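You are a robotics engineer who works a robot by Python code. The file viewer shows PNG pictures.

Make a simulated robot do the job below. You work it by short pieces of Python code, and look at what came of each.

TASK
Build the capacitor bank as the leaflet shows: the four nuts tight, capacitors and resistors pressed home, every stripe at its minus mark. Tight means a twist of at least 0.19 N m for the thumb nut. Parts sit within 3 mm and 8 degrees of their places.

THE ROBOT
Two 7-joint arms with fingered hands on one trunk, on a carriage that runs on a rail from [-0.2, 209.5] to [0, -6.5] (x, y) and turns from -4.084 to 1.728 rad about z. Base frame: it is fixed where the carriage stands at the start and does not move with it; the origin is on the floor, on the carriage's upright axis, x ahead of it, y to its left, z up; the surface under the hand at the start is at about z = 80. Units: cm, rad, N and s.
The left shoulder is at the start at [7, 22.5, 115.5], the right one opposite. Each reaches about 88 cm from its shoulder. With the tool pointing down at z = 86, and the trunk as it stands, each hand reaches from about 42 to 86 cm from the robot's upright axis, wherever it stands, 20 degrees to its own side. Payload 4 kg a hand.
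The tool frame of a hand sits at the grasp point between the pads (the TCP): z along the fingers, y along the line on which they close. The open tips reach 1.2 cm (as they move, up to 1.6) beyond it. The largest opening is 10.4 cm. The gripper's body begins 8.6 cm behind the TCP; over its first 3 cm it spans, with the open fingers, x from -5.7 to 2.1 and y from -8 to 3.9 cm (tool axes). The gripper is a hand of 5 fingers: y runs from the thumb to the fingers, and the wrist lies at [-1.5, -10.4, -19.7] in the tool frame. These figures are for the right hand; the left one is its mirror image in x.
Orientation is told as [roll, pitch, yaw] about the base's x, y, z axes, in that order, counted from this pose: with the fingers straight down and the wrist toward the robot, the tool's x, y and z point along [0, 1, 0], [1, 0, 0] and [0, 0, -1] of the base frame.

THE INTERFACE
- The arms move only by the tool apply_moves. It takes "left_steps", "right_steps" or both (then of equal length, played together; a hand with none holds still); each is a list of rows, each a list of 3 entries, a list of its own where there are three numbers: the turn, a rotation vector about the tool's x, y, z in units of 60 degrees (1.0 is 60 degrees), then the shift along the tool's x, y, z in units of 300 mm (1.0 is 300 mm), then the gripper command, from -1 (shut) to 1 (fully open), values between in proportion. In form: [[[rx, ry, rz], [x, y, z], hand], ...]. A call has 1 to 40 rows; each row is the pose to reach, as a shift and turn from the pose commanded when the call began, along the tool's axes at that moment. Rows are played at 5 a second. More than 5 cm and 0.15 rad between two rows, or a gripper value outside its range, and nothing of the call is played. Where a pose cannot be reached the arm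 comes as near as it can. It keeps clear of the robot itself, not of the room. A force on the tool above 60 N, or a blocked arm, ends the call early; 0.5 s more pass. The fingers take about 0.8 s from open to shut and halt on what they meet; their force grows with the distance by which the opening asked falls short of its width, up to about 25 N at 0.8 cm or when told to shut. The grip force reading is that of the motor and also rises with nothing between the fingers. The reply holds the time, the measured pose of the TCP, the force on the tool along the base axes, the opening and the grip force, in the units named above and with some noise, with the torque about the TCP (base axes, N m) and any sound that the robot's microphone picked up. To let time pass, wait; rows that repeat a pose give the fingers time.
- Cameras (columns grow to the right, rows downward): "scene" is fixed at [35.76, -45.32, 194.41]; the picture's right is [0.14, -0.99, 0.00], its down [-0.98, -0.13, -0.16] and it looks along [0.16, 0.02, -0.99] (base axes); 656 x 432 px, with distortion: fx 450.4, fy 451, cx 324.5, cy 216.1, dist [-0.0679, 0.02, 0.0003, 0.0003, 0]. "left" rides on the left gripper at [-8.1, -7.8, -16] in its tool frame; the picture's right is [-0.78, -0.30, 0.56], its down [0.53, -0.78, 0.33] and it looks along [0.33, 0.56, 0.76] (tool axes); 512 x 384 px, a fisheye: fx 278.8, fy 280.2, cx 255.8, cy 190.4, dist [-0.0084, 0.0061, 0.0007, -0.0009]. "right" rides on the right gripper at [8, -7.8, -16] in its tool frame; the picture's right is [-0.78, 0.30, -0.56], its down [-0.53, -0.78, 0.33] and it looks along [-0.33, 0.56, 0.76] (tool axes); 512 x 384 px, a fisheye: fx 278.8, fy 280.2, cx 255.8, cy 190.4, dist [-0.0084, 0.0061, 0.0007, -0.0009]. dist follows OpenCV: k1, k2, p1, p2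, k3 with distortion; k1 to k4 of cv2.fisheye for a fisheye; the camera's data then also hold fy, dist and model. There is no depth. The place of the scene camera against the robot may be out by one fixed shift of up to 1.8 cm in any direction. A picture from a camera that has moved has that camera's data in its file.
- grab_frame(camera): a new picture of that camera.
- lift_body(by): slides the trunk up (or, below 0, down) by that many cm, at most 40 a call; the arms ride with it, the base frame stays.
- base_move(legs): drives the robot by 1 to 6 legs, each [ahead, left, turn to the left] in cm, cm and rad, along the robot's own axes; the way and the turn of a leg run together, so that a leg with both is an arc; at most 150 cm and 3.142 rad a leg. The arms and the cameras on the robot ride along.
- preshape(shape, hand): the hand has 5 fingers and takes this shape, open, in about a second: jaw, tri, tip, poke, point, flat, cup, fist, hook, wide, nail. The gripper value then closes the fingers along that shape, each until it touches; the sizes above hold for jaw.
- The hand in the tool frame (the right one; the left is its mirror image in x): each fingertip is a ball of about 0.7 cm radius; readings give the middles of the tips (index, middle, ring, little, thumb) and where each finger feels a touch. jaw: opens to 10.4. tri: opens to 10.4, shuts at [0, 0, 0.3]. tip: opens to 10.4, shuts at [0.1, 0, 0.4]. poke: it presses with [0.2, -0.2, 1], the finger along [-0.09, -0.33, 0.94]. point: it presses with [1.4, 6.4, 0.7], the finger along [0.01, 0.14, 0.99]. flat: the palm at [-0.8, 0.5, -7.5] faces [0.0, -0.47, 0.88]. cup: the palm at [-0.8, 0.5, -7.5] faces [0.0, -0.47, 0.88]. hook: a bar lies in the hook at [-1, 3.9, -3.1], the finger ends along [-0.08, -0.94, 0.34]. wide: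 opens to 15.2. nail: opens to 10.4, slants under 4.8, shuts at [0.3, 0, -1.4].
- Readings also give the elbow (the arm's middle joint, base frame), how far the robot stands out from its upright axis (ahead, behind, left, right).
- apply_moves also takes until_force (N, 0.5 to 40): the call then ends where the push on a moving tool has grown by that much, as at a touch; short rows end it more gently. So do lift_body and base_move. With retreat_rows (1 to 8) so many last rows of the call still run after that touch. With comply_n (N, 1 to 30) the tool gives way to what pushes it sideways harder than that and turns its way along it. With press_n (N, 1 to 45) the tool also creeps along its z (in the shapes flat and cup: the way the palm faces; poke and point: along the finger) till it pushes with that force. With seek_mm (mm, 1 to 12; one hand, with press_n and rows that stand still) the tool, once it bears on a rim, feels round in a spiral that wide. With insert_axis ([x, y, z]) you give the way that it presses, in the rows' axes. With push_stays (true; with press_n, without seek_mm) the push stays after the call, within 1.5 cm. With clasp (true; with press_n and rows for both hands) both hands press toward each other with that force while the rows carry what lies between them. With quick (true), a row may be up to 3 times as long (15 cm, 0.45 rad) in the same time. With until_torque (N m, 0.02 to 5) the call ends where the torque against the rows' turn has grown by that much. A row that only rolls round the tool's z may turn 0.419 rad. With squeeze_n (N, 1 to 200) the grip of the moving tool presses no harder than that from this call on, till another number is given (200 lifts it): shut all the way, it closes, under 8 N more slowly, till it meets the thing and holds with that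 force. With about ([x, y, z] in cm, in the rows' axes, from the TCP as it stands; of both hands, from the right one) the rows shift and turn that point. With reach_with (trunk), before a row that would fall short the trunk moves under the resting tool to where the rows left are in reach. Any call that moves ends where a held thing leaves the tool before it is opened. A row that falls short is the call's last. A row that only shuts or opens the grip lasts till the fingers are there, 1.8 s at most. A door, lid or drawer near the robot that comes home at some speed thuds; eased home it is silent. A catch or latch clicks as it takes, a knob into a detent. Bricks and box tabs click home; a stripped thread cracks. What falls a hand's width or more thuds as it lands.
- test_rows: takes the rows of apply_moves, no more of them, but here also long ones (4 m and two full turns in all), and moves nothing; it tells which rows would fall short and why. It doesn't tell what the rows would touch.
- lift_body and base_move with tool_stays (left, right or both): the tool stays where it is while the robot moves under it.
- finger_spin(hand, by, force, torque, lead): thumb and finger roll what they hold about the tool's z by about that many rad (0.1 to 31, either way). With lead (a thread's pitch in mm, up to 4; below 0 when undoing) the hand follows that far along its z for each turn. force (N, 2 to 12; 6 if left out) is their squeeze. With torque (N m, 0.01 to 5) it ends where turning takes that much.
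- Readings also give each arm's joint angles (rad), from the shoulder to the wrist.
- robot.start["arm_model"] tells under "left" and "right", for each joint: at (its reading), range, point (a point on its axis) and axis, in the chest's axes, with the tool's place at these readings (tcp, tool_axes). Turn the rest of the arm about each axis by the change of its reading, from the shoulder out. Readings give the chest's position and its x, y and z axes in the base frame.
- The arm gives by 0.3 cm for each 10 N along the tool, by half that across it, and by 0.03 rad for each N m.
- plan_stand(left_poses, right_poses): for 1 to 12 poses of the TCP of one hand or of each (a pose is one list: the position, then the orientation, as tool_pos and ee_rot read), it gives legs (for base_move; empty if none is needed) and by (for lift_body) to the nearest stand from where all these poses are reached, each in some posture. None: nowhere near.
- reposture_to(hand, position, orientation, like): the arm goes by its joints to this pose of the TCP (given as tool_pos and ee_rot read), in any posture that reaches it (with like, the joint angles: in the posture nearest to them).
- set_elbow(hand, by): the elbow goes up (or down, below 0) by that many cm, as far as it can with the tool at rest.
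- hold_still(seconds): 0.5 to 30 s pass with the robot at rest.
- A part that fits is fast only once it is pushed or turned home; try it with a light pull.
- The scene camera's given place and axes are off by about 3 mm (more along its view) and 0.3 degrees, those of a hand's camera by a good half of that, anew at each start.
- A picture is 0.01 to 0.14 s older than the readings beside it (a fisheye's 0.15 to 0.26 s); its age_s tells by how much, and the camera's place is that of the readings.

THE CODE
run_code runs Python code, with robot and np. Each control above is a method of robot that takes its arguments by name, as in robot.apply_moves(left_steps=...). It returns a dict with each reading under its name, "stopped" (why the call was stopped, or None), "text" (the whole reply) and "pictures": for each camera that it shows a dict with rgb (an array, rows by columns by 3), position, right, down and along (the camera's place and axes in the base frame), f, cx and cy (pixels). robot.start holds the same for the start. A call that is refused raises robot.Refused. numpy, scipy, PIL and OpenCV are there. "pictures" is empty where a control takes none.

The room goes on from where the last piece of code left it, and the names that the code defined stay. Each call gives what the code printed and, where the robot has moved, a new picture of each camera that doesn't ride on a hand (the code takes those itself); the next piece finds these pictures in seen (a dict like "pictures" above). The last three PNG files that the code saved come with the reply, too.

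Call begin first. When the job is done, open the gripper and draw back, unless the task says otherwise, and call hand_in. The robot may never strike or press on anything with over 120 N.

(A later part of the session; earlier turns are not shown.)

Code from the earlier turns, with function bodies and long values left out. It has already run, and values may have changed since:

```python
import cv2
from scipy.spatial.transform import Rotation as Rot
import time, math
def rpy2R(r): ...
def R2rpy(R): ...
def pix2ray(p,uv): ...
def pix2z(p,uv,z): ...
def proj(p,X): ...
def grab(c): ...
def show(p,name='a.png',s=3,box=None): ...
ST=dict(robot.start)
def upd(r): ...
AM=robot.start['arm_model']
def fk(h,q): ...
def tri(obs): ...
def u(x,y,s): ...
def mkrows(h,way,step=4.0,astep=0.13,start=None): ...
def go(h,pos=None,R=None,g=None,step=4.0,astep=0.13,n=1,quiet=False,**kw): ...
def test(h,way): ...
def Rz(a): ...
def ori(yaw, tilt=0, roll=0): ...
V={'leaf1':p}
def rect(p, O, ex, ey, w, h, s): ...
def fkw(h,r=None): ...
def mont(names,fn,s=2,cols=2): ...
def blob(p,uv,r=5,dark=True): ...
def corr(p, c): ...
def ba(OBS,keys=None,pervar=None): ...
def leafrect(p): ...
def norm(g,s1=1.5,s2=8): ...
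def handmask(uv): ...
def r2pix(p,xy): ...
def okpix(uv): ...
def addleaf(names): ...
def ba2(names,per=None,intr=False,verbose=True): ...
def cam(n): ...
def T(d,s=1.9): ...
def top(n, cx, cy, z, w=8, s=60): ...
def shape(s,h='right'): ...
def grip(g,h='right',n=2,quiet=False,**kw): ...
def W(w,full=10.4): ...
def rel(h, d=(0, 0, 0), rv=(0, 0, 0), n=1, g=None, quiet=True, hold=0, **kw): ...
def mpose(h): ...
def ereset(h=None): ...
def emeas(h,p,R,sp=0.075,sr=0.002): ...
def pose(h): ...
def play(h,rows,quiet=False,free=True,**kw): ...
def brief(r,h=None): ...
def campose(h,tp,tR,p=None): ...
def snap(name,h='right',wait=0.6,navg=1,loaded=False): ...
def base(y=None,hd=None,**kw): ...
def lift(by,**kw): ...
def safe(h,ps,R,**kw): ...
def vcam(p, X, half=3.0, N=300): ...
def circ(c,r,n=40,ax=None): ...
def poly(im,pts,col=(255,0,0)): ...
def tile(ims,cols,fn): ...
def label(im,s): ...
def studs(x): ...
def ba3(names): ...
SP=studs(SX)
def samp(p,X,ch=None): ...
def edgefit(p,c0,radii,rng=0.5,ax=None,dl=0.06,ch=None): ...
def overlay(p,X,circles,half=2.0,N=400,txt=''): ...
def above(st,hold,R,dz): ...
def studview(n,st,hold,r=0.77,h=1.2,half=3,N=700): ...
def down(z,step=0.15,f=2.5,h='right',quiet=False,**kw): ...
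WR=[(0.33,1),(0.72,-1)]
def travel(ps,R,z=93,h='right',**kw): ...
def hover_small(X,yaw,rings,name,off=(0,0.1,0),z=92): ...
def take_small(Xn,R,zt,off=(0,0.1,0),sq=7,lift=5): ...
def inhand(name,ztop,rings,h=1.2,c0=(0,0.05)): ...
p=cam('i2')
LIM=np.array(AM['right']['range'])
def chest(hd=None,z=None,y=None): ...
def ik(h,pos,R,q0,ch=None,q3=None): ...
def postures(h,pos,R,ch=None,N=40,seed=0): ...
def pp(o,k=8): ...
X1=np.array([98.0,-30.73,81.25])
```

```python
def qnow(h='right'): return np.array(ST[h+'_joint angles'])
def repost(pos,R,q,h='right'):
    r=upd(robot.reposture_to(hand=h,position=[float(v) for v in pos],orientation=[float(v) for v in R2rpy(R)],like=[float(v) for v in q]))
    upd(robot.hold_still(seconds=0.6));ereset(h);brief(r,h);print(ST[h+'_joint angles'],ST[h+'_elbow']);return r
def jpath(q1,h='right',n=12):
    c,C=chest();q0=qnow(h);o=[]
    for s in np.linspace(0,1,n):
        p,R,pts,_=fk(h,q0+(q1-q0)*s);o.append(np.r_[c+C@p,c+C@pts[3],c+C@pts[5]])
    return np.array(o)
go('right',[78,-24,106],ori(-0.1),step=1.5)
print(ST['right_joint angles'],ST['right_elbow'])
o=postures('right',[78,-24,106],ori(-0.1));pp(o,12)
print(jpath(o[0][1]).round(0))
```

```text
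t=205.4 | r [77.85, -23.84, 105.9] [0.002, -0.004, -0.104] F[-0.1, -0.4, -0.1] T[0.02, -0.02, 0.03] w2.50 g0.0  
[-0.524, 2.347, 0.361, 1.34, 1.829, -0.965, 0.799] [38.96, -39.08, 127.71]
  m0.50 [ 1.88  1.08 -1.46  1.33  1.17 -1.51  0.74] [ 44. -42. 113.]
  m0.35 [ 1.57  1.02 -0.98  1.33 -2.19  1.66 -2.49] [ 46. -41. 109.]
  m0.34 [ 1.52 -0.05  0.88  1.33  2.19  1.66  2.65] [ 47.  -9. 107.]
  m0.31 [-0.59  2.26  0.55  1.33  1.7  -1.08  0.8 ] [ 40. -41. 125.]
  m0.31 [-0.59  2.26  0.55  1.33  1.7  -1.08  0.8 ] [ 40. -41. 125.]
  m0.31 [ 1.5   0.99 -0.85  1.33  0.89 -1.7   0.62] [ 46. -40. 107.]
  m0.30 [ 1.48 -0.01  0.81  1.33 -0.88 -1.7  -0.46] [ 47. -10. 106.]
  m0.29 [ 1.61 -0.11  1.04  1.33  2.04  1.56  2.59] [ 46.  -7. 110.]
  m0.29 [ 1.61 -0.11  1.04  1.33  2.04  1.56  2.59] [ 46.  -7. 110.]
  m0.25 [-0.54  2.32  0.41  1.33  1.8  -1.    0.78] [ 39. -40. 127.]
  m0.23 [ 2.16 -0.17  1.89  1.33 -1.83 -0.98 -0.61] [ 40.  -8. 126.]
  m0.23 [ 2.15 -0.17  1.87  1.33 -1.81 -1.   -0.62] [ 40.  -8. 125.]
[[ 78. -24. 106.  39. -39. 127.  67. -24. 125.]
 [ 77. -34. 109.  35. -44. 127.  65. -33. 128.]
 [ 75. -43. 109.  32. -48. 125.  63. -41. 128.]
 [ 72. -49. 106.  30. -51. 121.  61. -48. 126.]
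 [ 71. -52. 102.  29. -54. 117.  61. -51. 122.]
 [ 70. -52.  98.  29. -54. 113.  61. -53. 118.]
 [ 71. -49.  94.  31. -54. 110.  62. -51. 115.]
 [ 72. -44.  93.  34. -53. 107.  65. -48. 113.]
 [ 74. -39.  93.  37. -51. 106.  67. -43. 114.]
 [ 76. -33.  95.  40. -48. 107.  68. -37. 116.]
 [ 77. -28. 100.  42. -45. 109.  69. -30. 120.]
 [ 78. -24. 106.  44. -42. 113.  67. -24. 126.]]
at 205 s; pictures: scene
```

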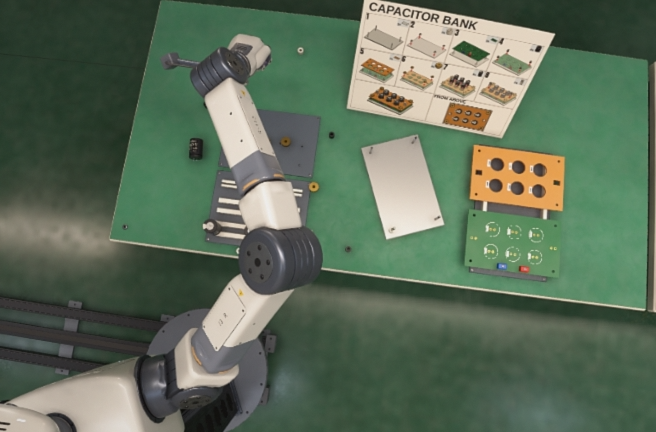

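```python
shape('tip');grip(W(2.6))
go('right',[80,-28,100],ori(-0.4),step=1.5)
base(hd=1.0,tool_stays='right');print(qnow(),ST['right_elbow'])
lift(-4,tool_stays='right');print(qnow(),ST['right_elbow'])
R1=ori(-0.9,0,0.5);print(R1.round(2))
print(test('right',[([94,-30,92],R1),([98,-30.7,86],R1),([98,-30.7,81],R1)])['text'])
```

```text
tip 9.31 [[0.23, 5.76, 0.3], [-0.98, -0.19, -4.31], [-2.43, -0.68, -5.56], [-3.59, -0.8, -6.18], [-0.05, -5.92, 0.18]]
w 2.81 f 0.0 [[-0.02, 1.99, 0.44], [-0.92, -0.38, -4.73], [-2.43, -0.68, -5.56], [-3.59, -0.8, -6.18], [0.01, -2.18, 0.3]] [-0.2, 0.2, 0.1] {}
t=210.2 | r [79.91, -27.9, 99.81] [0.0, -0.001, -0.4] F[0.3, 0.9, 0.0] T[0.01, 0.03, 0.01] w2.82 g0.1  
t=215.3 | l [-6.52, 50.9, 112.11] [0.0, 0.002, 1.304] F[0.3, 0.1, 0.4] T[-0.02, -0.01, 0.01] w10.38 g0.0 | r [80.08, -27.38, 99.93] [0.003, -0.007, -0.393] F[0.1, -0.6, -0.6] T[0.01, 0.01, -0.03] w2.82 g0.0  
[-0.22, -6.37, 1.014] [-0.06, -6.31, 107.26]
[ 0.656  2.243 -0.977  1.545  1.545 -1.011  1.033] [40.3, -36.55, 123.72]
t=217.3 | l [-6.58, 50.97, 108.11] [0.0, 0.002, 1.304] F[-0.3, 0.0, 0.9] T[-0.01, 0.0, 0.01] w10.38 g0.1 | r [80.06, -27.39, 99.92] [0.003, -0.007, -0.393] F[-0.4, 0.4, 0.2] T[-0.03, 0.01, 0.03] w2.82 g0.0  
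[-0.02, -6.5, 103.47]
[ 0.637  2.264 -0.892  1.496  1.597 -1.08   0.965] [39.85, -36.28, 120.46]
[[ 0.69  0.62  0.38]
 [ 0.55 -0.78  0.3 ]
 [ 0.48  0.   -0.88]]
every row is in reach
right fingertips at the last pose, as now bent (base frame): [[99.3, -32.2, 80.6], [95.3, -32.3, 84.7], [93.7, -33.2, 84.7], [92.6, -33.9, 84.7], [96.7, -29.0, 80.7]]
at 218 s; pictures: scene
```

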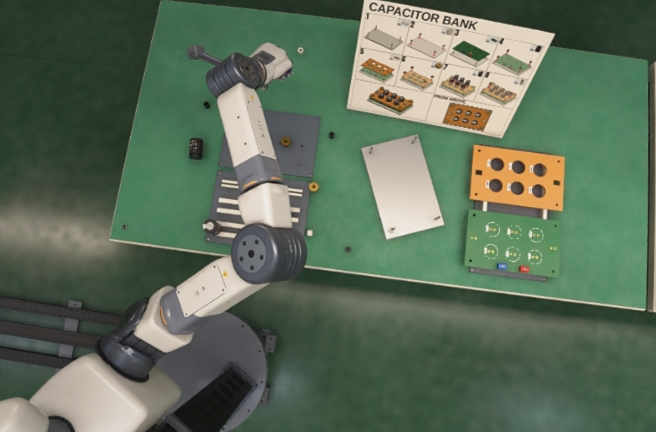

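```python
go('right',[94,-30,92],R1,step=1.5,astep=0.06);print(qnow(),ST['right_elbow'])
go('right',[97.6,-30.9,88],R1,step=0.7);print(qnow(),ST['right_elbow'])
snap('i3')
go('right',[97.6,-30.9,85],R1,step=0.5);print(qnow(),ST['right_elbow'])
snap('i4');ims=[]
for n in['i2','i3','i4']:
    Xn,s=edgefit(cam(n),X1,WR);print(Xn.round(2),s);ims.append(overlay(cam(n),Xn,[(Xn,.33),(Xn,.72)],4,500))
tile(ims,3,'a.png')
```

```text
t=220.6 | r [94.15, -30.08, 91.98] [0.499, 0.003, -0.896] F[0.3, -0.4, -0.4] T[0.02, -0.02, 0.0] w2.82 g0.1  
[ 0.63   1.915 -0.981  1.065  1.424 -0.803  1.546] [47.62, -33.65, 112.24]
t=222.7 | r [97.33, -30.87, 88.03] [0.496, 0.001, -0.905] F[-0.2, -1.1, 0.2] T[0.0, -0.04, -0.01] w2.82 g0.0  
[ 0.613  1.738 -0.904  0.822  1.396 -0.782  1.422] [50.5, -31.54, 107.89]
t=225.1 | r [97.6, -30.84, 84.9] [0.501, 0.0, -0.898] F[-0.9, -0.3, -0.1] T[0.02, 0.01, -0.01] w2.82 g0.0  
[ 0.599  1.709 -0.979  0.806  1.424 -0.702  1.449] [50.95, -31.47, 106.78]
[ 97.98 -30.75  81.25] 15.725424367115483
[ 98.54 -30.76  81.25] 4.001164930406493
[ 98.17 -30.82  81.25] 12.000159277563316
at 226 s; pictures: scene, a.png
```

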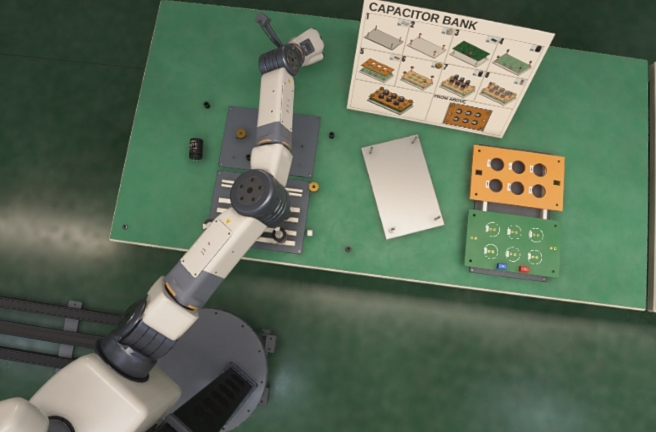

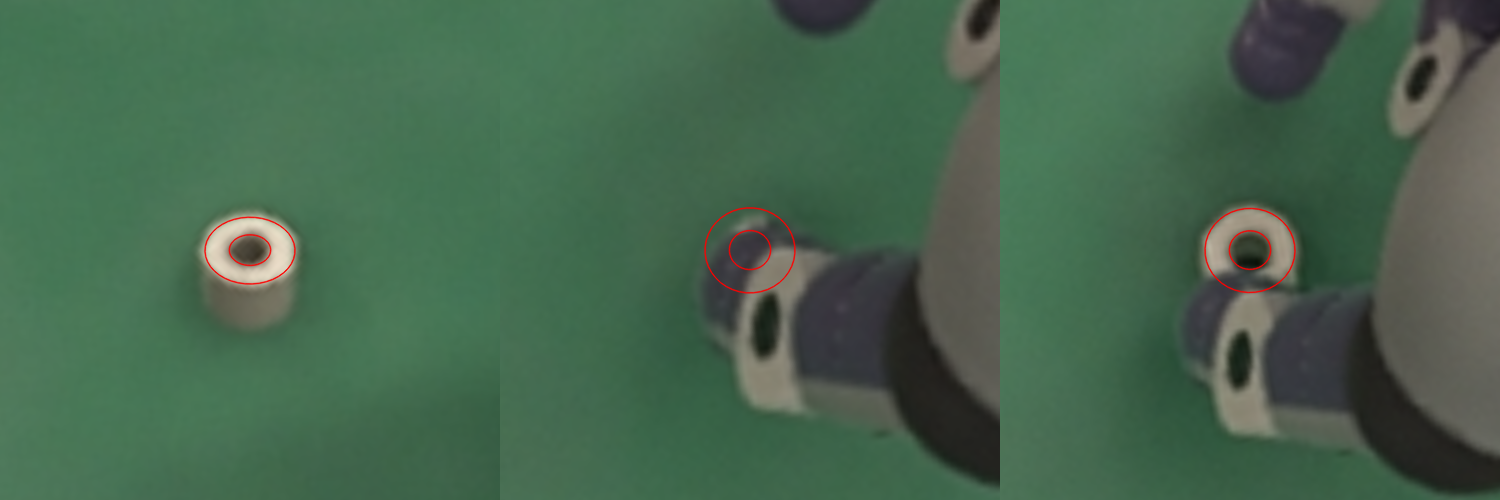

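```python
Xn=np.array([98.15,-30.8,81.25]);PM=np.array([0,0.0,0.36])
T0=Xn-R1@PM
go('right',[T0[0],T0[1],83],R1,step=0.5,quiet=True)
go('right',[T0[0],T0[1],81.8],R1,step=0.3,until_force=3)
r=down(80.8,0.07,2.2)
snap('i5',loaded=True);p=cam('i5');Xm,s=edgefit(p,Xn,WR);print(Xm,s,p['tp']+p['tR']@PM)
tile([overlay(p,Xm,[(Xm,.33),(Xm,.72)],4,600)],1,'a.png')
```

```text
t=228.4 | r [97.98, -30.91, 81.76] [0.501, -0.002, -0.898] F[-0.6, 0.6, -0.4] T[0.01, 0.02, -0.01] w2.82 g0.1  
t=231.2 STOP: stopped in row 11 (right hand): the force on the tool changed by as much as was asked; the commanded pose now lies on the row's line, as far along as the tool got | r [98.05, -30.88, 81.33] [0.501, 0.0, -0.898] F[-0.2, -1.0, 1.5] T[0.01, 0.02, -0.02] w2.61 g0.1  {'right_touch': [None, None, None, None, [-0.53, -2.25, 1.23]]}
[ 98.22 -30.75  81.25] 15.816159371345778 [ 98.23265244 -30.75251293  80.99733396]
at 232 s; pictures: scene, a.png
```

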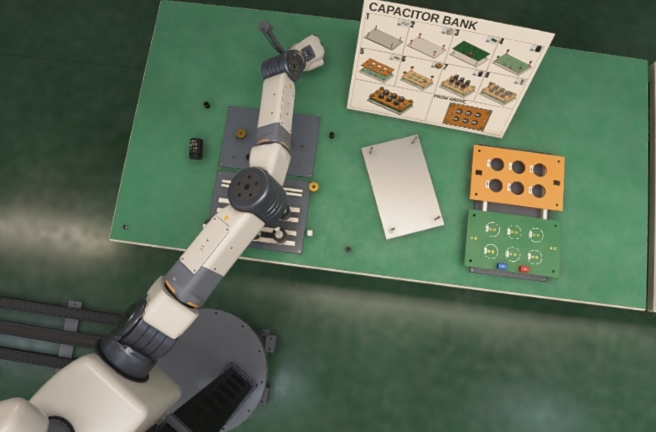

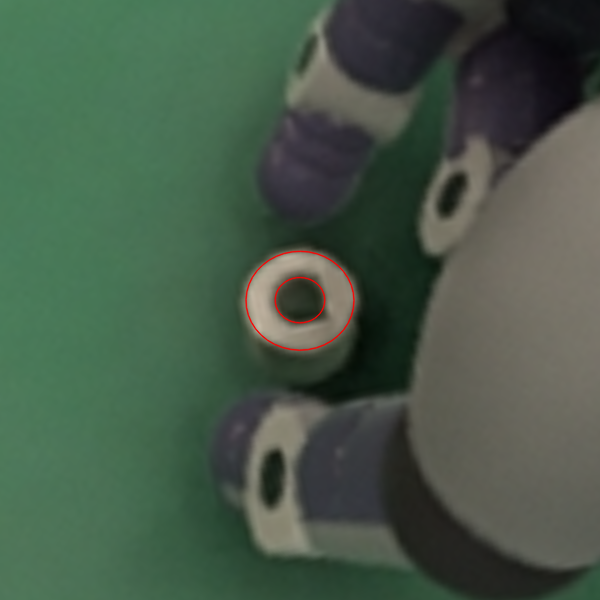

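```python
grip(-1,n=3,squeeze_n=5)
rel('right',(0,0,1.5),n=4)
snap('i6');brief(ST,'right');p=cam('i6');Xm,s=edgefit(p,Xm+[0,0,1.5],WR);print(Xm,s,p['tp']+p['tR']@PM)
tile([overlay(p,Xm,[(Xm,.33),(Xm,.72)],3,500)],1,'a.png')
```

```text
w 1.14 f 2.2 [[0.06, 1.23, 0.43], [-0.85, -0.31, -5.23], [-2.46, -0.66, -5.92], [-3.71, -0.71, -6.56], [-0.03, -1.35, 0.25]] [-0.6, -0.1, 1.3] {'right_touch': [[-0.07, 0.81, 0.4], None, None, None, [-0.16, -0.83, 0.4]]}
t=235.1 | r [98.04, -30.93, 82.7] [0.501, -0.002, -0.898] F[0.1, 0.3, -0.5] T[0.0, -0.03, -0.05] w1.13 g3.9  {'right_mean force': [-0.21, 0.09, -0.39], 'right_touch': [[-0.02, 0.77, 0.4], None, None, None, [0.0, -0.65, 0.34]]}
[ 98.17 -30.89  82.75] 12.526101730103601 [ 98.16016978 -30.849063    82.38167755]
at 235 s; pictures: scene, a.png
```

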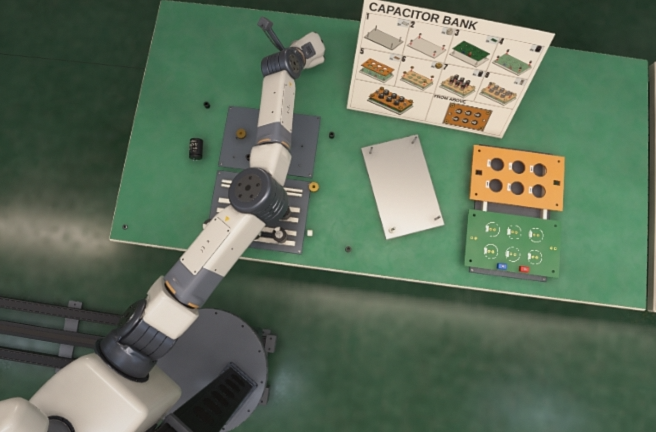

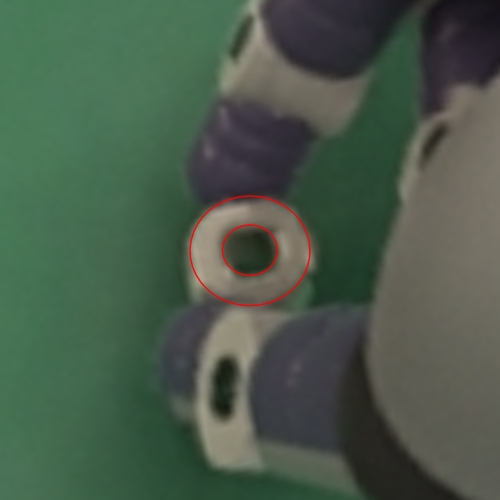

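```python
rel('right',(-10,1.5,0),n=14);print(qnow(),ST['right_elbow'])
r=down(80.9,0.08,2.2)
grip(W(2.8),n=3)
Xs=pose('right')[0]+R1@PM;Xs[2]=81.25
rel('right',(0,0,6),n=8)
shape('tri');grip(W(2.5))
R=ori(-0.25)
go('right',[Xs[0],Xs[1],87],R,step=1,astep=0.06);print(qnow(),ST['right_elbow'])
go('right',[Xs[0],Xs[1],84.5],R,step=0.6);snap('i7')
Xn,s=edgefit(cam('i7'),Xs,WR);print(Xs,Xn,s)
tile([overlay(cam('i7'),Xn,[(Xn,.33),(Xn,.72)],4,500)],1,'a.png')
```

```text
[ 0.527  2.026 -1.278  1.415  1.183 -0.531  2.108] [46.0, -34.05, 115.3]
t=243.2 STOP: stopped in row 22 (right hand): the force on the tool changed by as much as was asked; the commanded pose now lies on the row's line, as far along as the tool got | r [87.96, -29.38, 81.16] [0.502, 0.0, -0.897] F[-0.1, -0.3, 0.9] T[0.04, -0.01, -0.02] w0.94 g3.4  {'right_touch': [[0.03, 0.79, 0.38], None, None, None, [-0.05, -0.68, 0.21]]}
w 2.79 f 0.1 [[0.02, 2.16, 0.45], [-0.82, -0.42, -4.72], [-2.58, -0.66, -5.62], [-3.6, -0.84, -6.25], [0.0, -2.5, 0.25]] [-0.8, 0.2, 2.6] {'right_touch': [None, None, None, None, [-0.65, -2.61, 1.2]]}
tri 9.27 [[0.82, 5.78, 0.35], [-1.03, 5.41, 0.39], [-2.58, -0.66, -5.62], [-3.6, -0.84, -6.25], [0.0, -5.86, 0.2]]
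w 2.56 f 0.1 [[0.95, 1.93, 0.42], [-0.96, 1.87, 0.45], [-2.55, -0.63, -5.47], [-3.6, -0.84, -6.25], [-0.02, -1.99, 0.32]] [-0.3, -0.4, 0.3] {}
t=253.8 | r [88.07, -29.28, 86.96] [0.003, -0.002, -0.251] F[-0.5, 0.3, 0.2] T[-0.01, 0.03, -0.01] w2.53 g0.0  
[ 0.569  1.974 -1.061  1.178  1.646 -0.771  0.724] [46.81, -34.04, 113.82]
t=255.2 | r [88.44, -29.12, 84.52] [0.003, -0.002, -0.253] F[0.5, -0.1, -0.2] T[-0.04, 0.05, 0.01] w2.53 g0.1  
[ 88.15105896 -29.3118178   81.25      ] [ 88.04105896 -29.2618178   81.25      ] 13.914536000911625
at 256 s; pictures: scene, a.png
```

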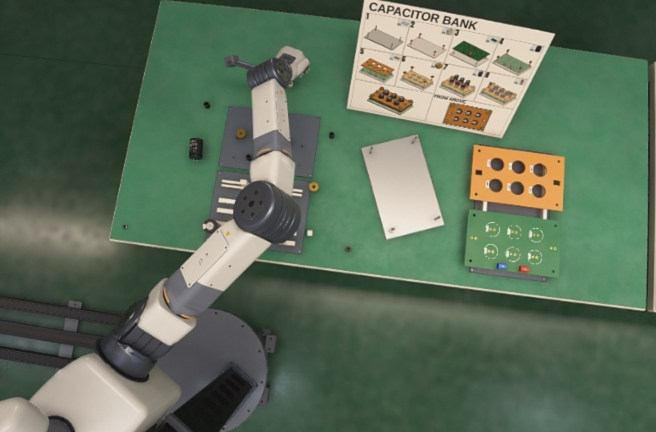

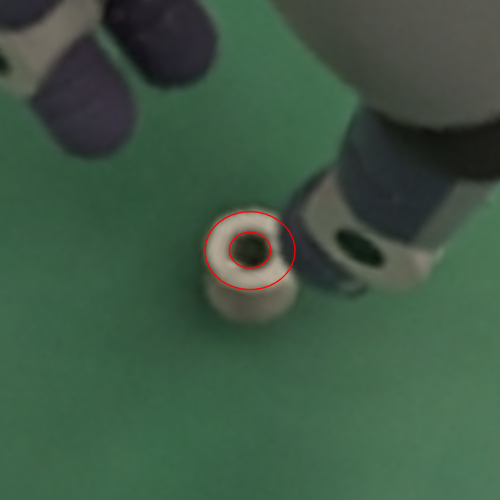

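```python
zz=take_small(Xn,R,81.3)
HOLD,im1=inhand('i8',zz-81.25,WR)
def carry(ps,R,z=96,step=2.0,h='right'):
    p,Rc=pose(h)
    t=test(h,[([p[0],p[1],max(z,p[2])],Rc),([ps[0],ps[1],z],R),(ps,R)])['text']
    if not t.startswith('every'): raise RuntimeError(t)
    if p[2]<z-0.3: go(h,[p[0],p[1],z],Rc,step=1.2,quiet=True)
    r=go(h,[ps[0],ps[1],z],R,step=step,astep=0.08,quiet=True);qa=qnow(h)
    if r['stopped']: raise RuntimeError(r['stopped'])
    r=go(h,ps,R,step=0.7,quiet=True);print('q',qa,qnow(h),ST[h+'_elbow'])
    if r['stopped']: raise RuntimeError(r['stopped'])
go('right',[76,-30,95],R,step=1.5,quiet=True)
base(hd=0.8)
R=ori(-0.7)
carry(above(SP['TR'],HOLD,R,2.4),R,95);snap('i9',navg=2)
tile([im1,cv2.resize(studview('i9',SP['TR'],HOLD,0.7,N=700),(700,700))][::-1][:1],1,'a.png');tile([im1],1,'b.png')
```

```text
z at grasp 81.2
w 0.4 f 5.0 [[0.88, 0.86, 0.43], [-0.88, 0.94, 0.39], [-2.6, -0.75, -5.62], [-3.6, -0.84, -6.25], [-0.04, -1.51, 0.41]] [-0.2, -0.4, 3.3] {'right_touch': [[0.61, 0.35, 0.39], [-0.47, 0.37, 0.33], None, None, [0.23, -1.41, 0.88]]}
in hand [ 0.16 -0.13 -0.05] 10.2 [[0.48, 0.58, 0.34], [-0.56, 0.51, 0.36], None, None, [-0.03, -0.67, 0.36]]
t=268.0 | l [5.75, 50.98, 108.23] [-0.001, 0.003, 1.091] F[0.5, 0.2, -0.2] T[-0.02, 0.03, 0.02] w10.38 g0.0 | r [69.21, -45.45, 95.02] [0.0, 0.002, -0.459] F[0.0, 0.6, -0.4] T[0.0, -0.02, -0.02] w0.59 g7.2  {'right_touch': [[0.44, 0.53, 0.37], [-0.47, 0.46, 0.41], None, None, [0.03, -0.69, 0.27]]}
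[0.2, -6.21, 0.79] [-0.01, -6.33, 103.71]
q [ 0.73   2.012 -1.145  0.757  1.827 -0.963  0.386] [ 0.798  1.986 -1.342  0.824  1.859 -0.826  0.445] [38.05, -45.3, 112.05]
at 274 s; pictures: scene, a.png, b.png
```

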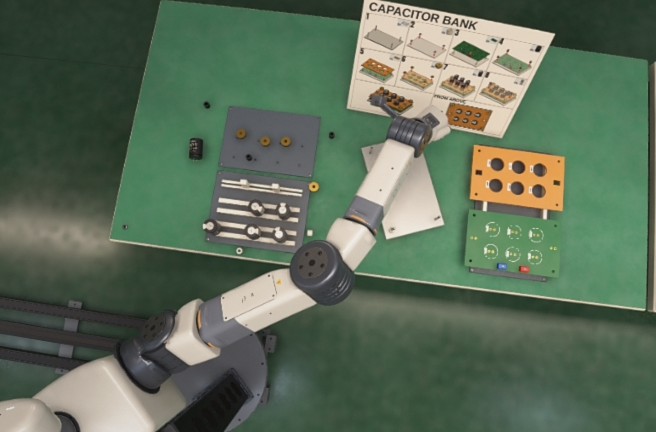

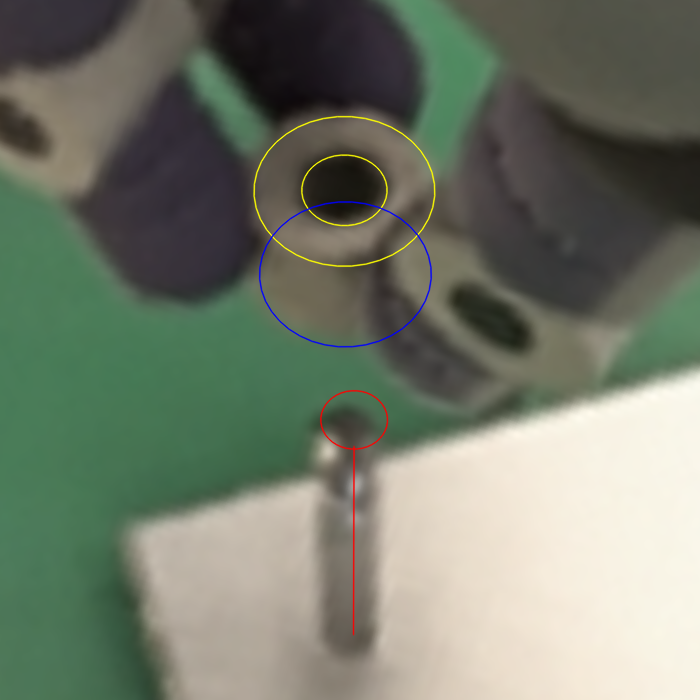

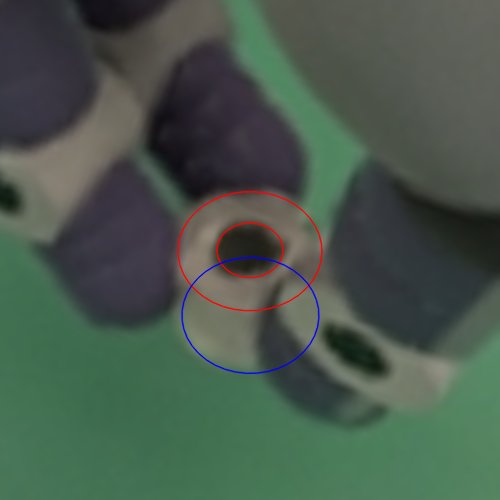

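```python
def vdir(n,X):
    p=cam(n);z=np.array(X)-p['position'];z/=np.linalg.norm(z);x=np.cross(z,[0,0,1.]);x/=np.linalg.norm(x);a=z.copy();a[2]=0;a/=np.linalg.norm(a);return x,a
xr,aw=vdir('i9',SP['TR'])
HOLD=np.array([0.05,-0.02,1.25]);st=SP['TR']-0.05*xr-0.04*aw
go('right',above(st,HOLD,R,0.4),R,step=0.5,quiet=True)
r=rel('right',(0,0,-1.4),n=20,until_force=2,quiet=False)
snap('i10',loaded=True);brief(ST,'right')
tile([studview('i10',st,HOLD,0.7,N=600)],1,'a.png')
```

```text
t=279.5 | r [75.86, -63.75, 85.44] [0.006, -0.001, -0.706] F[-0.4, -0.4, 0.4] T[0.03, 0.0, 0.0] w0.71 g7.1  {'right_touch': [[0.61, 0.43, 0.28], [-0.63, 0.4, 0.46], None, None, [-0.02, -0.73, 0.32]]}
t=280.1 | r [75.86, -63.76, 85.43] [0.006, -0.001, -0.706] F[-0.5, 0.0, -0.4] T[0.01, -0.03, -0.03] w0.71 g7.3  {'right_mean force': [-0.1, 0.08, -0.09], 'right_touch': [[0.59, 0.42, 0.33], [-0.55, 0.36, 0.44], None, None, [-0.07, -0.65, 0.37]]}
at 280 s; pictures: scene, a.png
```

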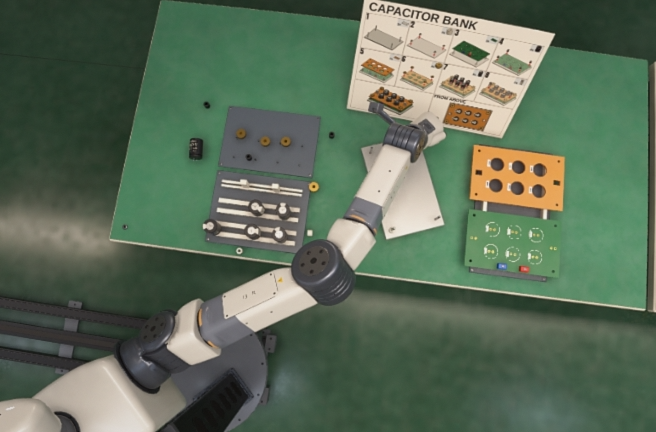

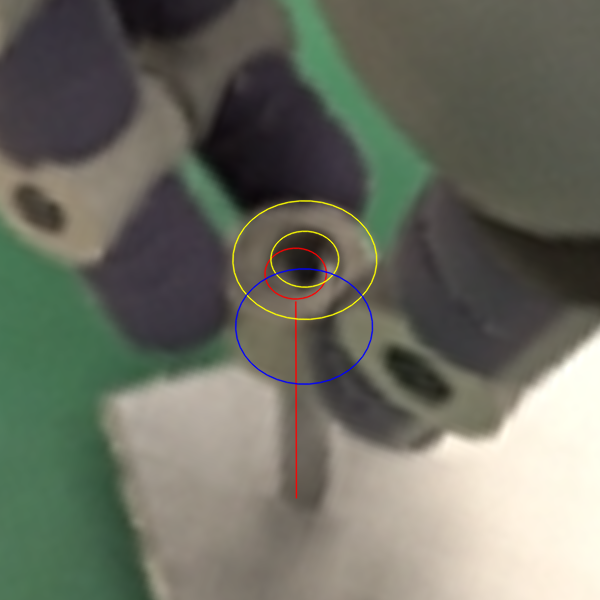

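```python
def finish(st,zend,name,opn=2.4):
    r=down(zend+0.5,0.3,2.5,quiet=True)
    if not r['stopped']: r=down(zend-0.3,0.08,2.5,quiet=True)
    print('release at',ST['right_tool_pos'])
    grip(W(opn),n=3,quiet=True)
    go('right',pose('right')[0]*[1,1,0]+[0,0,88.3],None,step=0.7,quiet=True)
    snap(name);return vcam(cam(name),[*st[:2],82.5],3,400)[0]
im=finish(SP['TR'],82.0,'i11');tile([im],1,'a.png')
```

```text
t=284.8 STOP: stopped in row 8 (right hand): the force on the tool changed by as much as was asked; the commanded pose now lies on the row's line, as far along as the tool got | r [75.85, -63.87, 82.04] [0.006, -0.001, -0.706] F[-0.7, 0.6, 0.6] T[0.0, -0.01, -0.02] w0.47 g7.2  {'right_touch': [[0.55, 0.36, 0.39], [-0.53, 0.45, 0.44], None, None, [0.01, -0.77, 0.42]]}
release at [75.85, -63.87, 82.04]
at 289 s; pictures: scene, a.png
```

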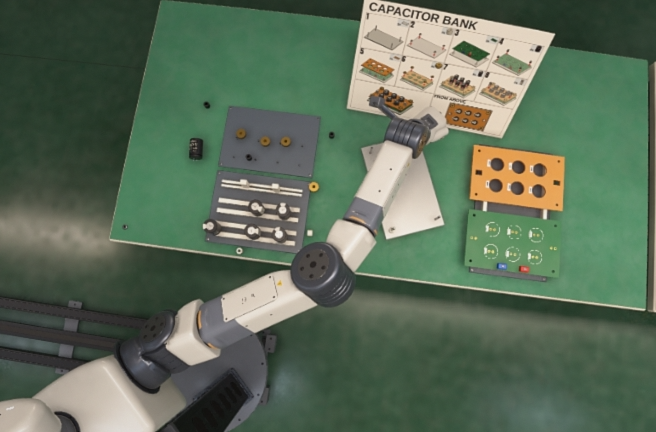

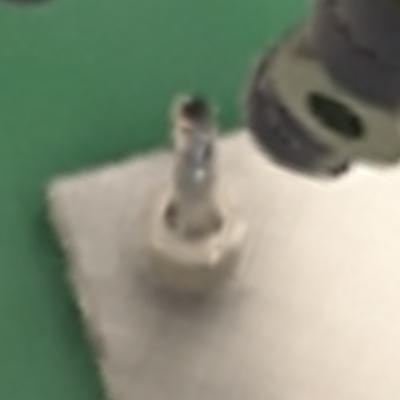

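```python
W2,s=edgefit(cam('h1'),[41.6,-23.2,81.25],WR,0.9);print(W2,s)
print(edgefit(cam('e5'),[41.6,-23.2,81.25],WR,0.9))
def topgrid(n,cx,cy,z,w=10,s=60,marks=()):
    im=np.ascontiguousarray(top(n,cx,cy,z,w,s))
    for x in range(int(np.ceil(cx-w/2)),int(cx+w/2)+1):
        r=int((cx+w/2-x)*s);cv2.line(im,(0,r),(10,r),(255,255,0));cv2.putText(im,str(x),(12,r+4),0,0.4,(255,255,0),1)
        for y in range(int(np.ceil(cy-w/2)),int(cy+w/2)+1): cv2.circle(im,(int((cy+w/2-y)*s),r),1,(255,0,0),-1)
    for y in range(int(np.ceil(cy-w/2)),int(cy+w/2)+1):
        c_=int((cy+w/2-y)*s);cv2.putText(im,str(y),(c_-14,12),0,0.4,(255,255,0),1)
    return im
tile([topgrid('h1',43,-23,80.3),topgrid('h1',48,-40,80.75),topgrid('e6',48,-40,80.75)],3,'a.png')
```

```text
[ 41.67 -23.23  81.25] 20.57564940936726
(array([ 41.74, -23.14,  81.25]), 20.626752437645024)
at 289 s; pictures: a.png
```

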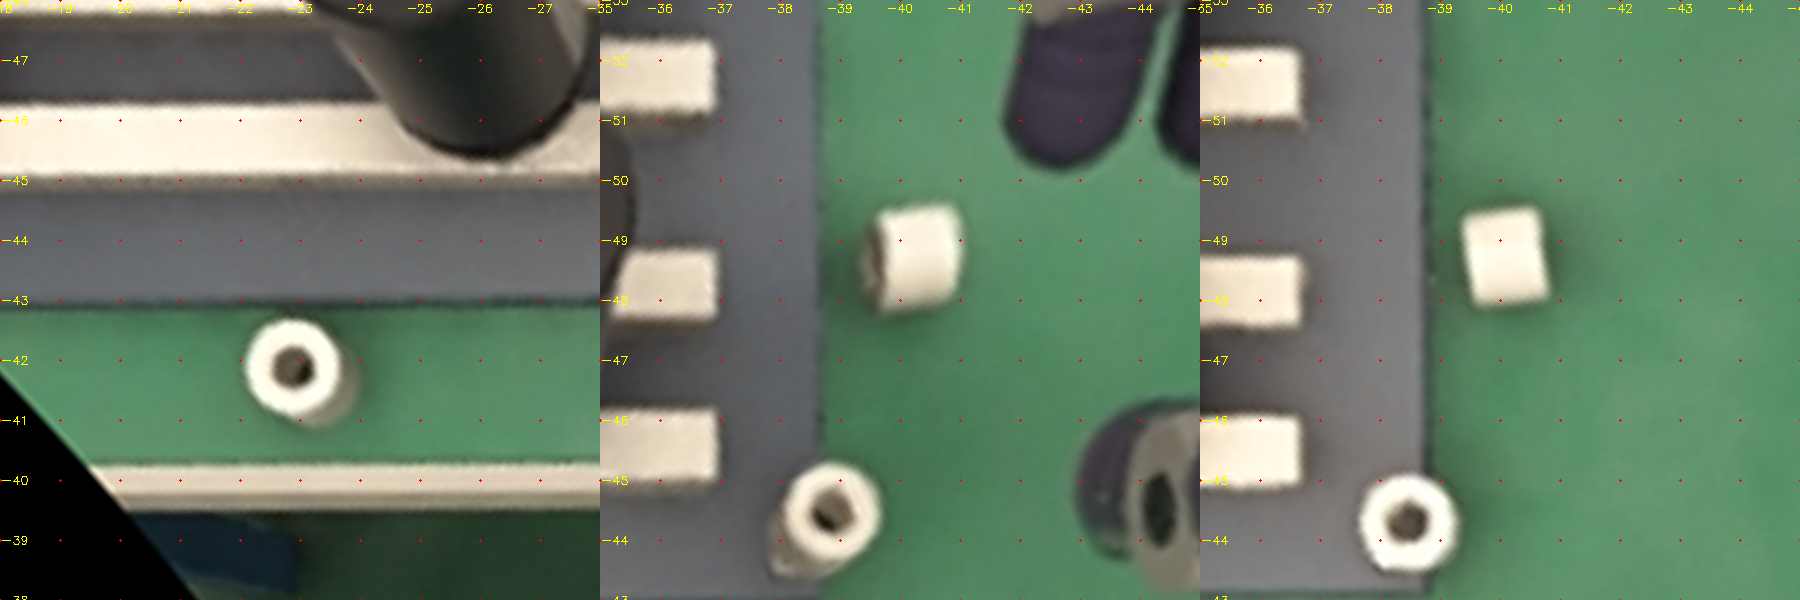

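```python
go('right',[72,-60,95],None,step=1.2,quiet=True)
shape('tip');grip(W(2.8),quiet=True)
R2=ori(0.11,0,0.55);X4=np.array([48.72,-40.12,80.8])
T0=X4-R2@PM
carry([T0[0],T0[1]-1.5,85],R2,95);snap('j1')
show(V['j1'],'a.png',2);tile([topgrid('j1',48,-40,80.78)],1,'b.png')
```

```text
tip 9.65 [[0.08, 5.83, 0.21], [-0.89, -0.34, -4.28], [-2.4, -0.71, -5.56], [-3.55, -0.74, -6.21], [0.08, -5.75, 0.22]]
Traceback (most recent call last):
  File "code48", line 6, in <module>
    carry([T0[0],T0[1]-1.5,85],R2,95);snap('j1')
    ~~~~~^^^^^^^^^^^^^^^^^^^^^^^^^^^^
  File "code44", line 7, in carry
    if not t.startswith('every'): raise RuntimeError(t)
                                  ^^^^^^^^^^^^^^^^^^^^^
RuntimeError: right hand would fall short: row 6, 7 (row 6: joint 2, 6 at its end (1 is at the shoulder); short by 1.4 cm and 0.0 rad; another posture of the arm reaches the last pose; with reach_with the robot looks for a place from which the rows are in reach)
right fingertips at the last pose, as now bent (base frame): [[50.7, -41.3, 84.7], [48.7, -45.1, 88.6], [48.6, -46.9, 88.4], [48.7, -48.2, 88.4], [46.6, -41.9, 84.7]]
at 294 s; pictures: scene
```

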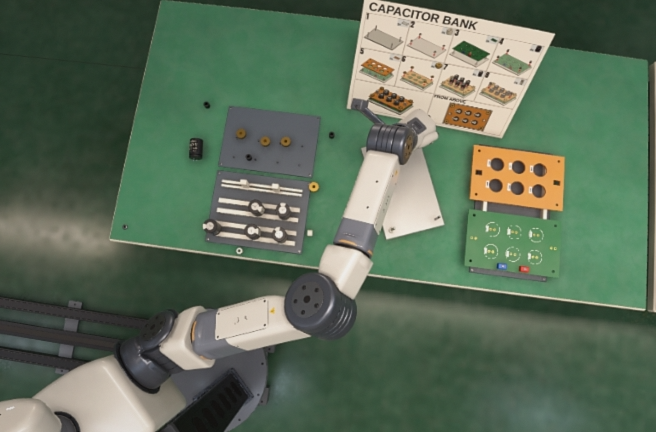

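```python
_AX={h:np.array(AM[h]['axis'])/np.linalg.norm(AM[h]['axis'],axis=1,keepdims=True) for h in AM}
_K={h:np.array([[[0,-a[2],a[1]],[a[2],0,-a[0]],[-a[1],a[0],0]] for a in _AX[h]]) for h in AM};_K2={h:_K[h]@_K[h] for h in AM}
_PT={h:np.array(AM[h]['point']) for h in AM};_AT={h:np.array(AM[h]['at']) for h in AM};_TC={h:np.array(AM[h]['tcp']) for h in AM};_TA={h:np.array(AM[h]['tool_axes']).T for h in AM}
I3=np.eye(3)
def fk(h,q):
    d=np.asarray(q)-_AT[h];Rs=I3+np.sin(d)[:,None,None]*_K[h]+(1-np.cos(d))[:,None,None]*_K2[h]
    R=I3;t=np.zeros(3);pts=np.empty((7,3));axs=np.empty((7,3))
    for i in range(7):
        p=_PT[h][i];pts[i]=R@p+t;axs[i]=R@_AX[h][i];R=R@Rs[i];t=pts[i]-R@p
    return R@_TC[h]+t,R@_TA[h],pts,axs
def rlog(R):
    v=np.array([R[2,1]-R[1,2],R[0,2]-R[2,0],R[1,0]-R[0,1]])/2;s=np.linalg.norm(v);c=(np.trace(R)-1)/2
    return v*(np.arctan2(s,c)/s) if s>1e-9 else v
LA=LIM.copy();LA[1,0]=1.6   # elbow-up branch
def marg(q,L): return np.minimum(q-L[:,0],L[:,1]-q)
def ikn(h,pos,R,q0,ch,L=LIM,its=60):
    c,C=ch;pl=C.T@(np.array(pos)-c);Rl=C.T@R;q=np.array(q0,float)
    for it in range(its):
        p,Rr,pts,ax=fk(h,q);e=np.r_[(pl-p)/30,rlog(Rl@Rr.T)]
        J=np.vstack([np.cross(ax,p-pts).T/30,ax.T]);Ji=J.T@np.linalg.inv(J@J.T+0.001*np.eye(6));dq=Ji@e
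        if it<its-8:
            g=np.exp(-(q-L[:,0])/0.3)-np.exp(-(L[:,1]-q)/0.3);dq=dq+(np.eye(7)-Ji@J)@g*0.5
        dq*=min(1,0.3/max(np.abs(dq).max(),1e-9));q=np.clip(q+dq,LIM[:,0],LIM[:,1])
    return q,np.linalg.norm(e),c+C@pts[3]
QA=np.array([0.4,2.1,-0.9,1.3,1.4,-0.8,0.9])
def stands(poses,ys=(-6.4,),hds=np.arange(0,1.21,0.2),zs=(99,105,111),q0=QA,L=LA,h='right',k=6):
    out=[]
    for y in ys:
        for hd in hds:
            for z in zs:
                ch=(np.array([0,y,z]),Rz(hd));q=q0;m=9;qs=[]
                for ps,R in poses:
                    q,e,el=ikn(h,ps,R,q,ch,L,40);m=min(m,marg(q,L).min()-10*e);qs.append(np.r_[q.round(2),el.round(0)])
                    if m<-0.3: break
                out.append((m,y,hd,z,qs))
    out.sort(key=lambda o:-o[0])
    for m,y,hd,z,qs in out[:k]: print('m%.2f y%.1f hd%.2f z%.0f'%(m,y,hd,z),[q.tolist() for q in qs][:3])
    return out
t0=time.time()
np.set_printoptions(suppress=True,linewidth=200)
stands([(T0+[0,0,13],R2),(T0,R2),([64,-62,82],ori(-0.3,0,-0.7))],ys=(-6.4,3));print(time.time()-t0)
stands([([41.7,-23.2,94],ori(-1.6)),([41.7,-23.2,81.3],ori(-1.6))],ys=(10,20,30),hds=np.arange(0,1.21,0.3));
```

```text
m0.32 y-6.4 hd0.40 z99 [[1.62, 2.18, -1.23, 1.99, 2.08, -1.19, 0.31, 10.0, -58.0, 99.0], [1.57, 2.24, -1.63, 2.05, 2.05, -0.83, 0.08, 8.0, -58.0, 99.0], [0.05, 1.96, -0.51, 1.62, 0.94, -1.06, 0.82, 29.0, -53.0, 111.0]]
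m0.20 y3.0 hd0.40 z99 [[1.64, 2.18, -1.25, 1.7, 2.15, -1.34, 0.05, 10.0, -49.0, 98.0], [1.71, 2.25, -1.66, 1.76, 2.13, -1.07, -0.17, 8.0, -48.0, 96.0], [0.56, 1.8, -0.86, 1.38, 0.89, -1.0, 0.48, 26.0, -47.0, 105.0]]
m0.14 y-6.4 hd0.40 z105 [[1.62, 2.23, -1.42, 2.04, 2.05, -1.03, 0.21, 8.0, -58.0, 104.0], [1.51, 2.21, -1.8, 2.02, 2.09, -0.64, -0.07, 9.0, -58.0, 106.0], [0.27, 1.74, -0.66, 1.6, 0.74, -1.15, 0.8, 29.0, -55.0, 110.0]]
m0.12 y3.0 hd0.40 z105 [[1.69, 2.22, -1.45, 1.75, 2.13, -1.22, -0.04, 9.0, -48.0, 103.0], [1.71, 2.24, -1.84, 1.73, 2.17, -0.93, -0.3, 8.0, -48.0, 102.0], [0.76, 1.72, -1.13, 1.35, 0.77, -0.96, 0.57, 27.0, -47.0, 108.0]]
m0.06 y3.0 hd0.60 z105 [[1.86, 2.47, -1.37, 1.69, 2.02, -1.44, -0.06, 11.0, -44.0, 98.0], [1.65, 2.51, -1.79, 1.68, 2.26, -1.0, -0.44, 9.0, -44.0, 103.0], [0.63, 1.99, -1.41, 1.37, 0.92, -0.68, 0.78, 31.0, -42.0, 115.0]]
m0.06 y-6.4 hd0.60 z105 [[1.9, 2.5, -1.41, 2.02, 1.94, -1.33, 0.2, 10.0, -53.0, 97.0], [1.47, 2.51, -1.82, 2.0, 2.27, -0.68, -0.29, 9.0, -54.0, 107.0], [0.29, 2.06, -1.14, 1.65, 0.86, -0.82, 1.09, 33.0, -48.0, 119.0]]
1.2349722385406494
m0.41 y30.0 hd0.00 z111 [[-0.24, 2.16, -0.08, 1.99, 1.4, -1.37, 2.18, 13.0, -21.0, 129.0], [-0.67, 2.1, 0.03, 1.95, 1.18, -1.22, 2.42, 19.0, -22.0, 123.0]]
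m0.37 y30.0 hd0.00 z105 [[-0.11, 2.2, -0.06, 1.96, 1.5, -1.46, 2.06, 11.0, -20.0, 125.0], [-0.44, 2.12, -0.05, 1.99, 1.29, -1.29, 2.31, 16.0, -22.0, 120.0]]
m0.35 y30.0 hd0.30 z111 [[0.59, 2.22, -0.96, 2.12, 1.31, -1.37, 2.1, 12.0, -19.0, 128.0], [0.35, 2.02, -1.08, 2.07, 1.06, -1.18, 2.4, 19.0, -21.0, 124.0]]
m0.32 y30.0 hd0.00 z99 [[-0.03, 2.24, -0.0, 1.89, 1.59, -1.55, 1.94, 10.0, -19.0, 120.0], [-0.26, 2.16, -0.08, 2.0, 1.39, -1.36, 2.19, 14.0, -21.0, 117.0]]
m0.29 y30.0 hd0.30 z105 [[0.66, 2.27, -0.85, 2.08, 1.41, -1.5, 1.97, 10.0, -19.0, 122.0], [0.46, 2.13, -1.05, 2.11, 1.18, -1.25, 2.26, 16.0, -20.0, 120.0]]
m0.29 y20.0 hd0.00 z105 [[-0.29, 2.27, 0.23, 2.11, 1.61, -1.57, 2.32, 15.0, -28.0, 126.0], [-0.65, 2.21, 0.26, 2.14, 1.36, -1.43, 2.56, 21.0, -29.0, 120.0]]
at 294 s; pictures: none, as the robot has not moved
```

```python
go('right',[60,-50,98],ori(-0.2),step=2,astep=0.08,quiet=True)
base(hd=0.3,tool_stays='right');print(qnow(),ST['right_elbow'])
lift(-3,tool_stays='right');print(qnow(),ST['right_elbow'])
carry([T0[0],T0[1]-1.5,85],R2,95);snap('j1')
show(V['j1'],'a.png',2);tile([topgrid('j1',48,-40,80.78)],1,'b.png')
```

```text
t=300.6 | l [31.5, 41.94, 108.1] [0.001, 0.003, 0.612] F[0.6, 0.3, 0.2] T[-0.01, -0.02, 0.0] w10.38 g0.0 | r [60.52, -49.37, 97.84] [-0.001, 0.004, -0.188] F[1.0, 0.1, 0.1] T[0.03, -0.01, 0.0] w2.78 g0.1  
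[-0.3, -6.11, 0.32] [-0.13, -6.41, 103.65]
[ 0.782  1.815 -0.529  1.751  1.452 -1.253  0.574] [20.26, -57.98, 109.88]
t=302.3 | l [31.47, 42.02, 105.22] [0.001, 0.003, 0.612] F[0.1, -0.8, 0.4] T[0.01, -0.01, -0.01] w10.38 g0.0 | r [60.56, -49.43, 97.99] [-0.001, 0.004, -0.188] F[-0.2, 0.1, 0.5] T[0.02, 0.03, -0.03] w2.78 g0.2  
[-0.06, -6.3, 100.69]
[ 0.761  1.768 -0.391  1.709  1.438 -1.372  0.543] [21.51, -58.09, 106.29]
q [ 1.29   2.133 -1.119  1.965  2.241 -1.002  0.169] [ 1.314  2.126 -1.44   2.004  2.215 -0.764  0.   ] [8.23, -58.69, 105.19]
at 309 s; pictures: scene, a.png, b.png
```

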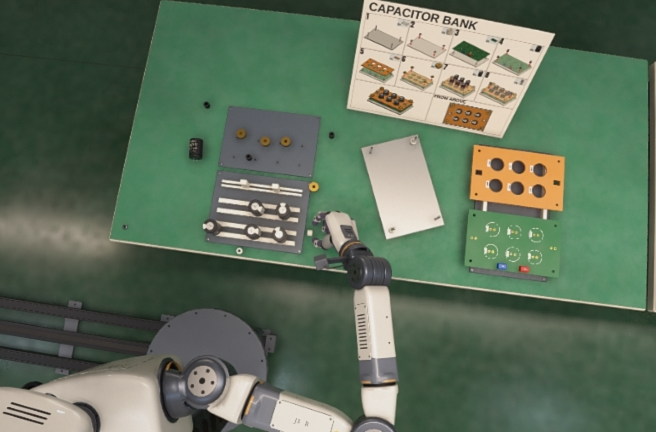

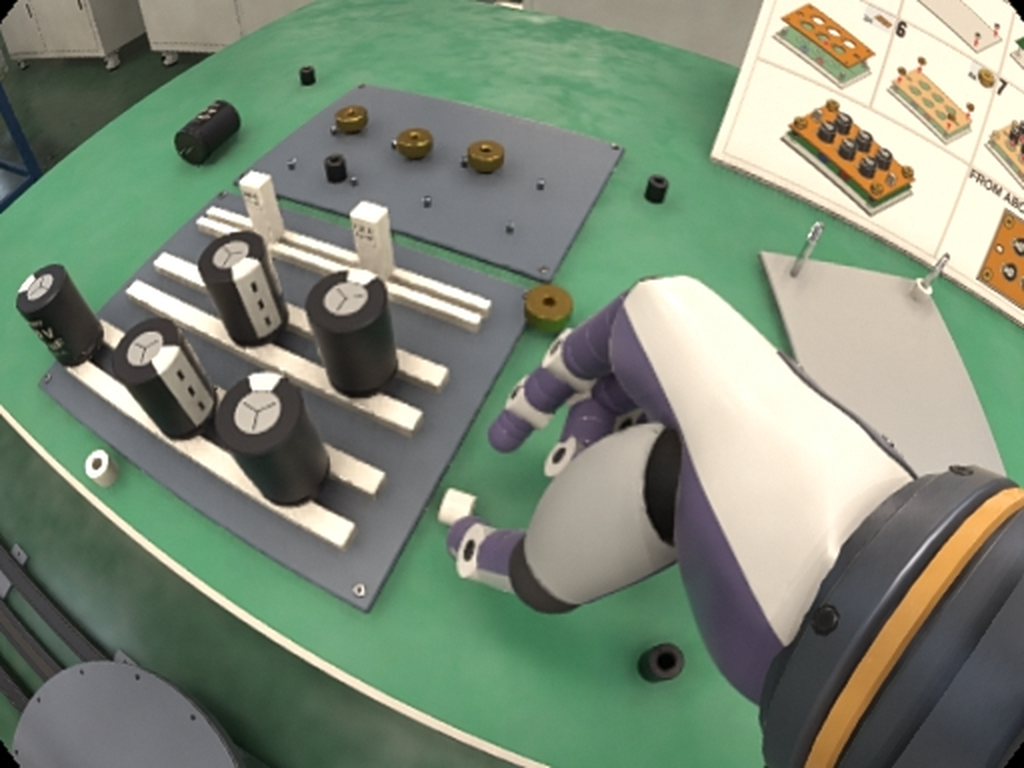

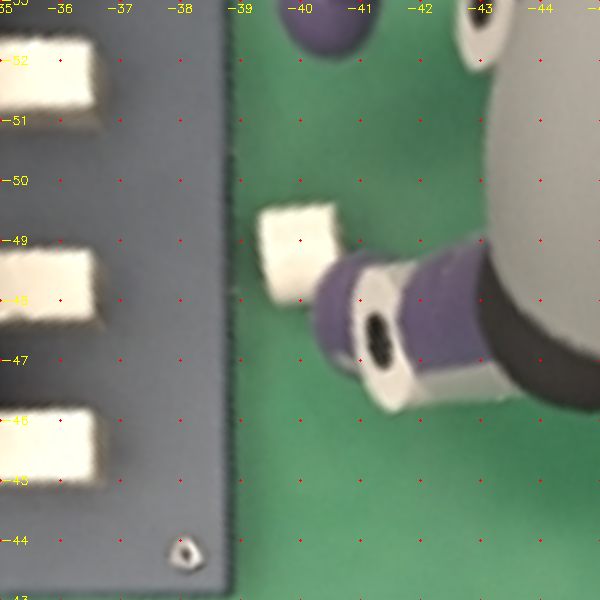

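```python
X4=np.array([48.75,-40.06,80.8]);T0=X4-R2@PM
go('right',[T0[0],T0[1],83.3],R2,step=0.5,quiet=True)
r=go('right',[T0[0],T0[1],81.9],R2,step=0.3,until_force=3)
r=down(80.8,0.07,2.2)
snap('j2',loaded=True);p=cam('j2');print(p['tp']+p['tR']@PM)
tile([topgrid('j2',48.7,-40,80.78,8,70)],1,'a.png')
```

```text
t=311.8 | r [48.65, -40.44, 81.88] [0.551, 0.0, 0.104] F[-0.4, -0.5, -1.1] T[0.02, 0.02, 0.0] w2.78 g0.1  
t=314.7 STOP: stopped in row 12 (right hand): the force on the tool changed by as much as was asked; the commanded pose now lies on the row's line, as far along as the tool got | r [48.71, -40.46, 81.25] [0.551, 0.0, 0.104] F[-0.4, -0.1, 1.3] T[0.03, -0.02, -0.02] w2.82 g0.1  {'right_touch': [None, None, None, None, [-0.54, -2.41, 1.16]]}
[ 48.65545458 -40.19713825  80.88822423]
at 315 s; pictures: scene, a.png
```

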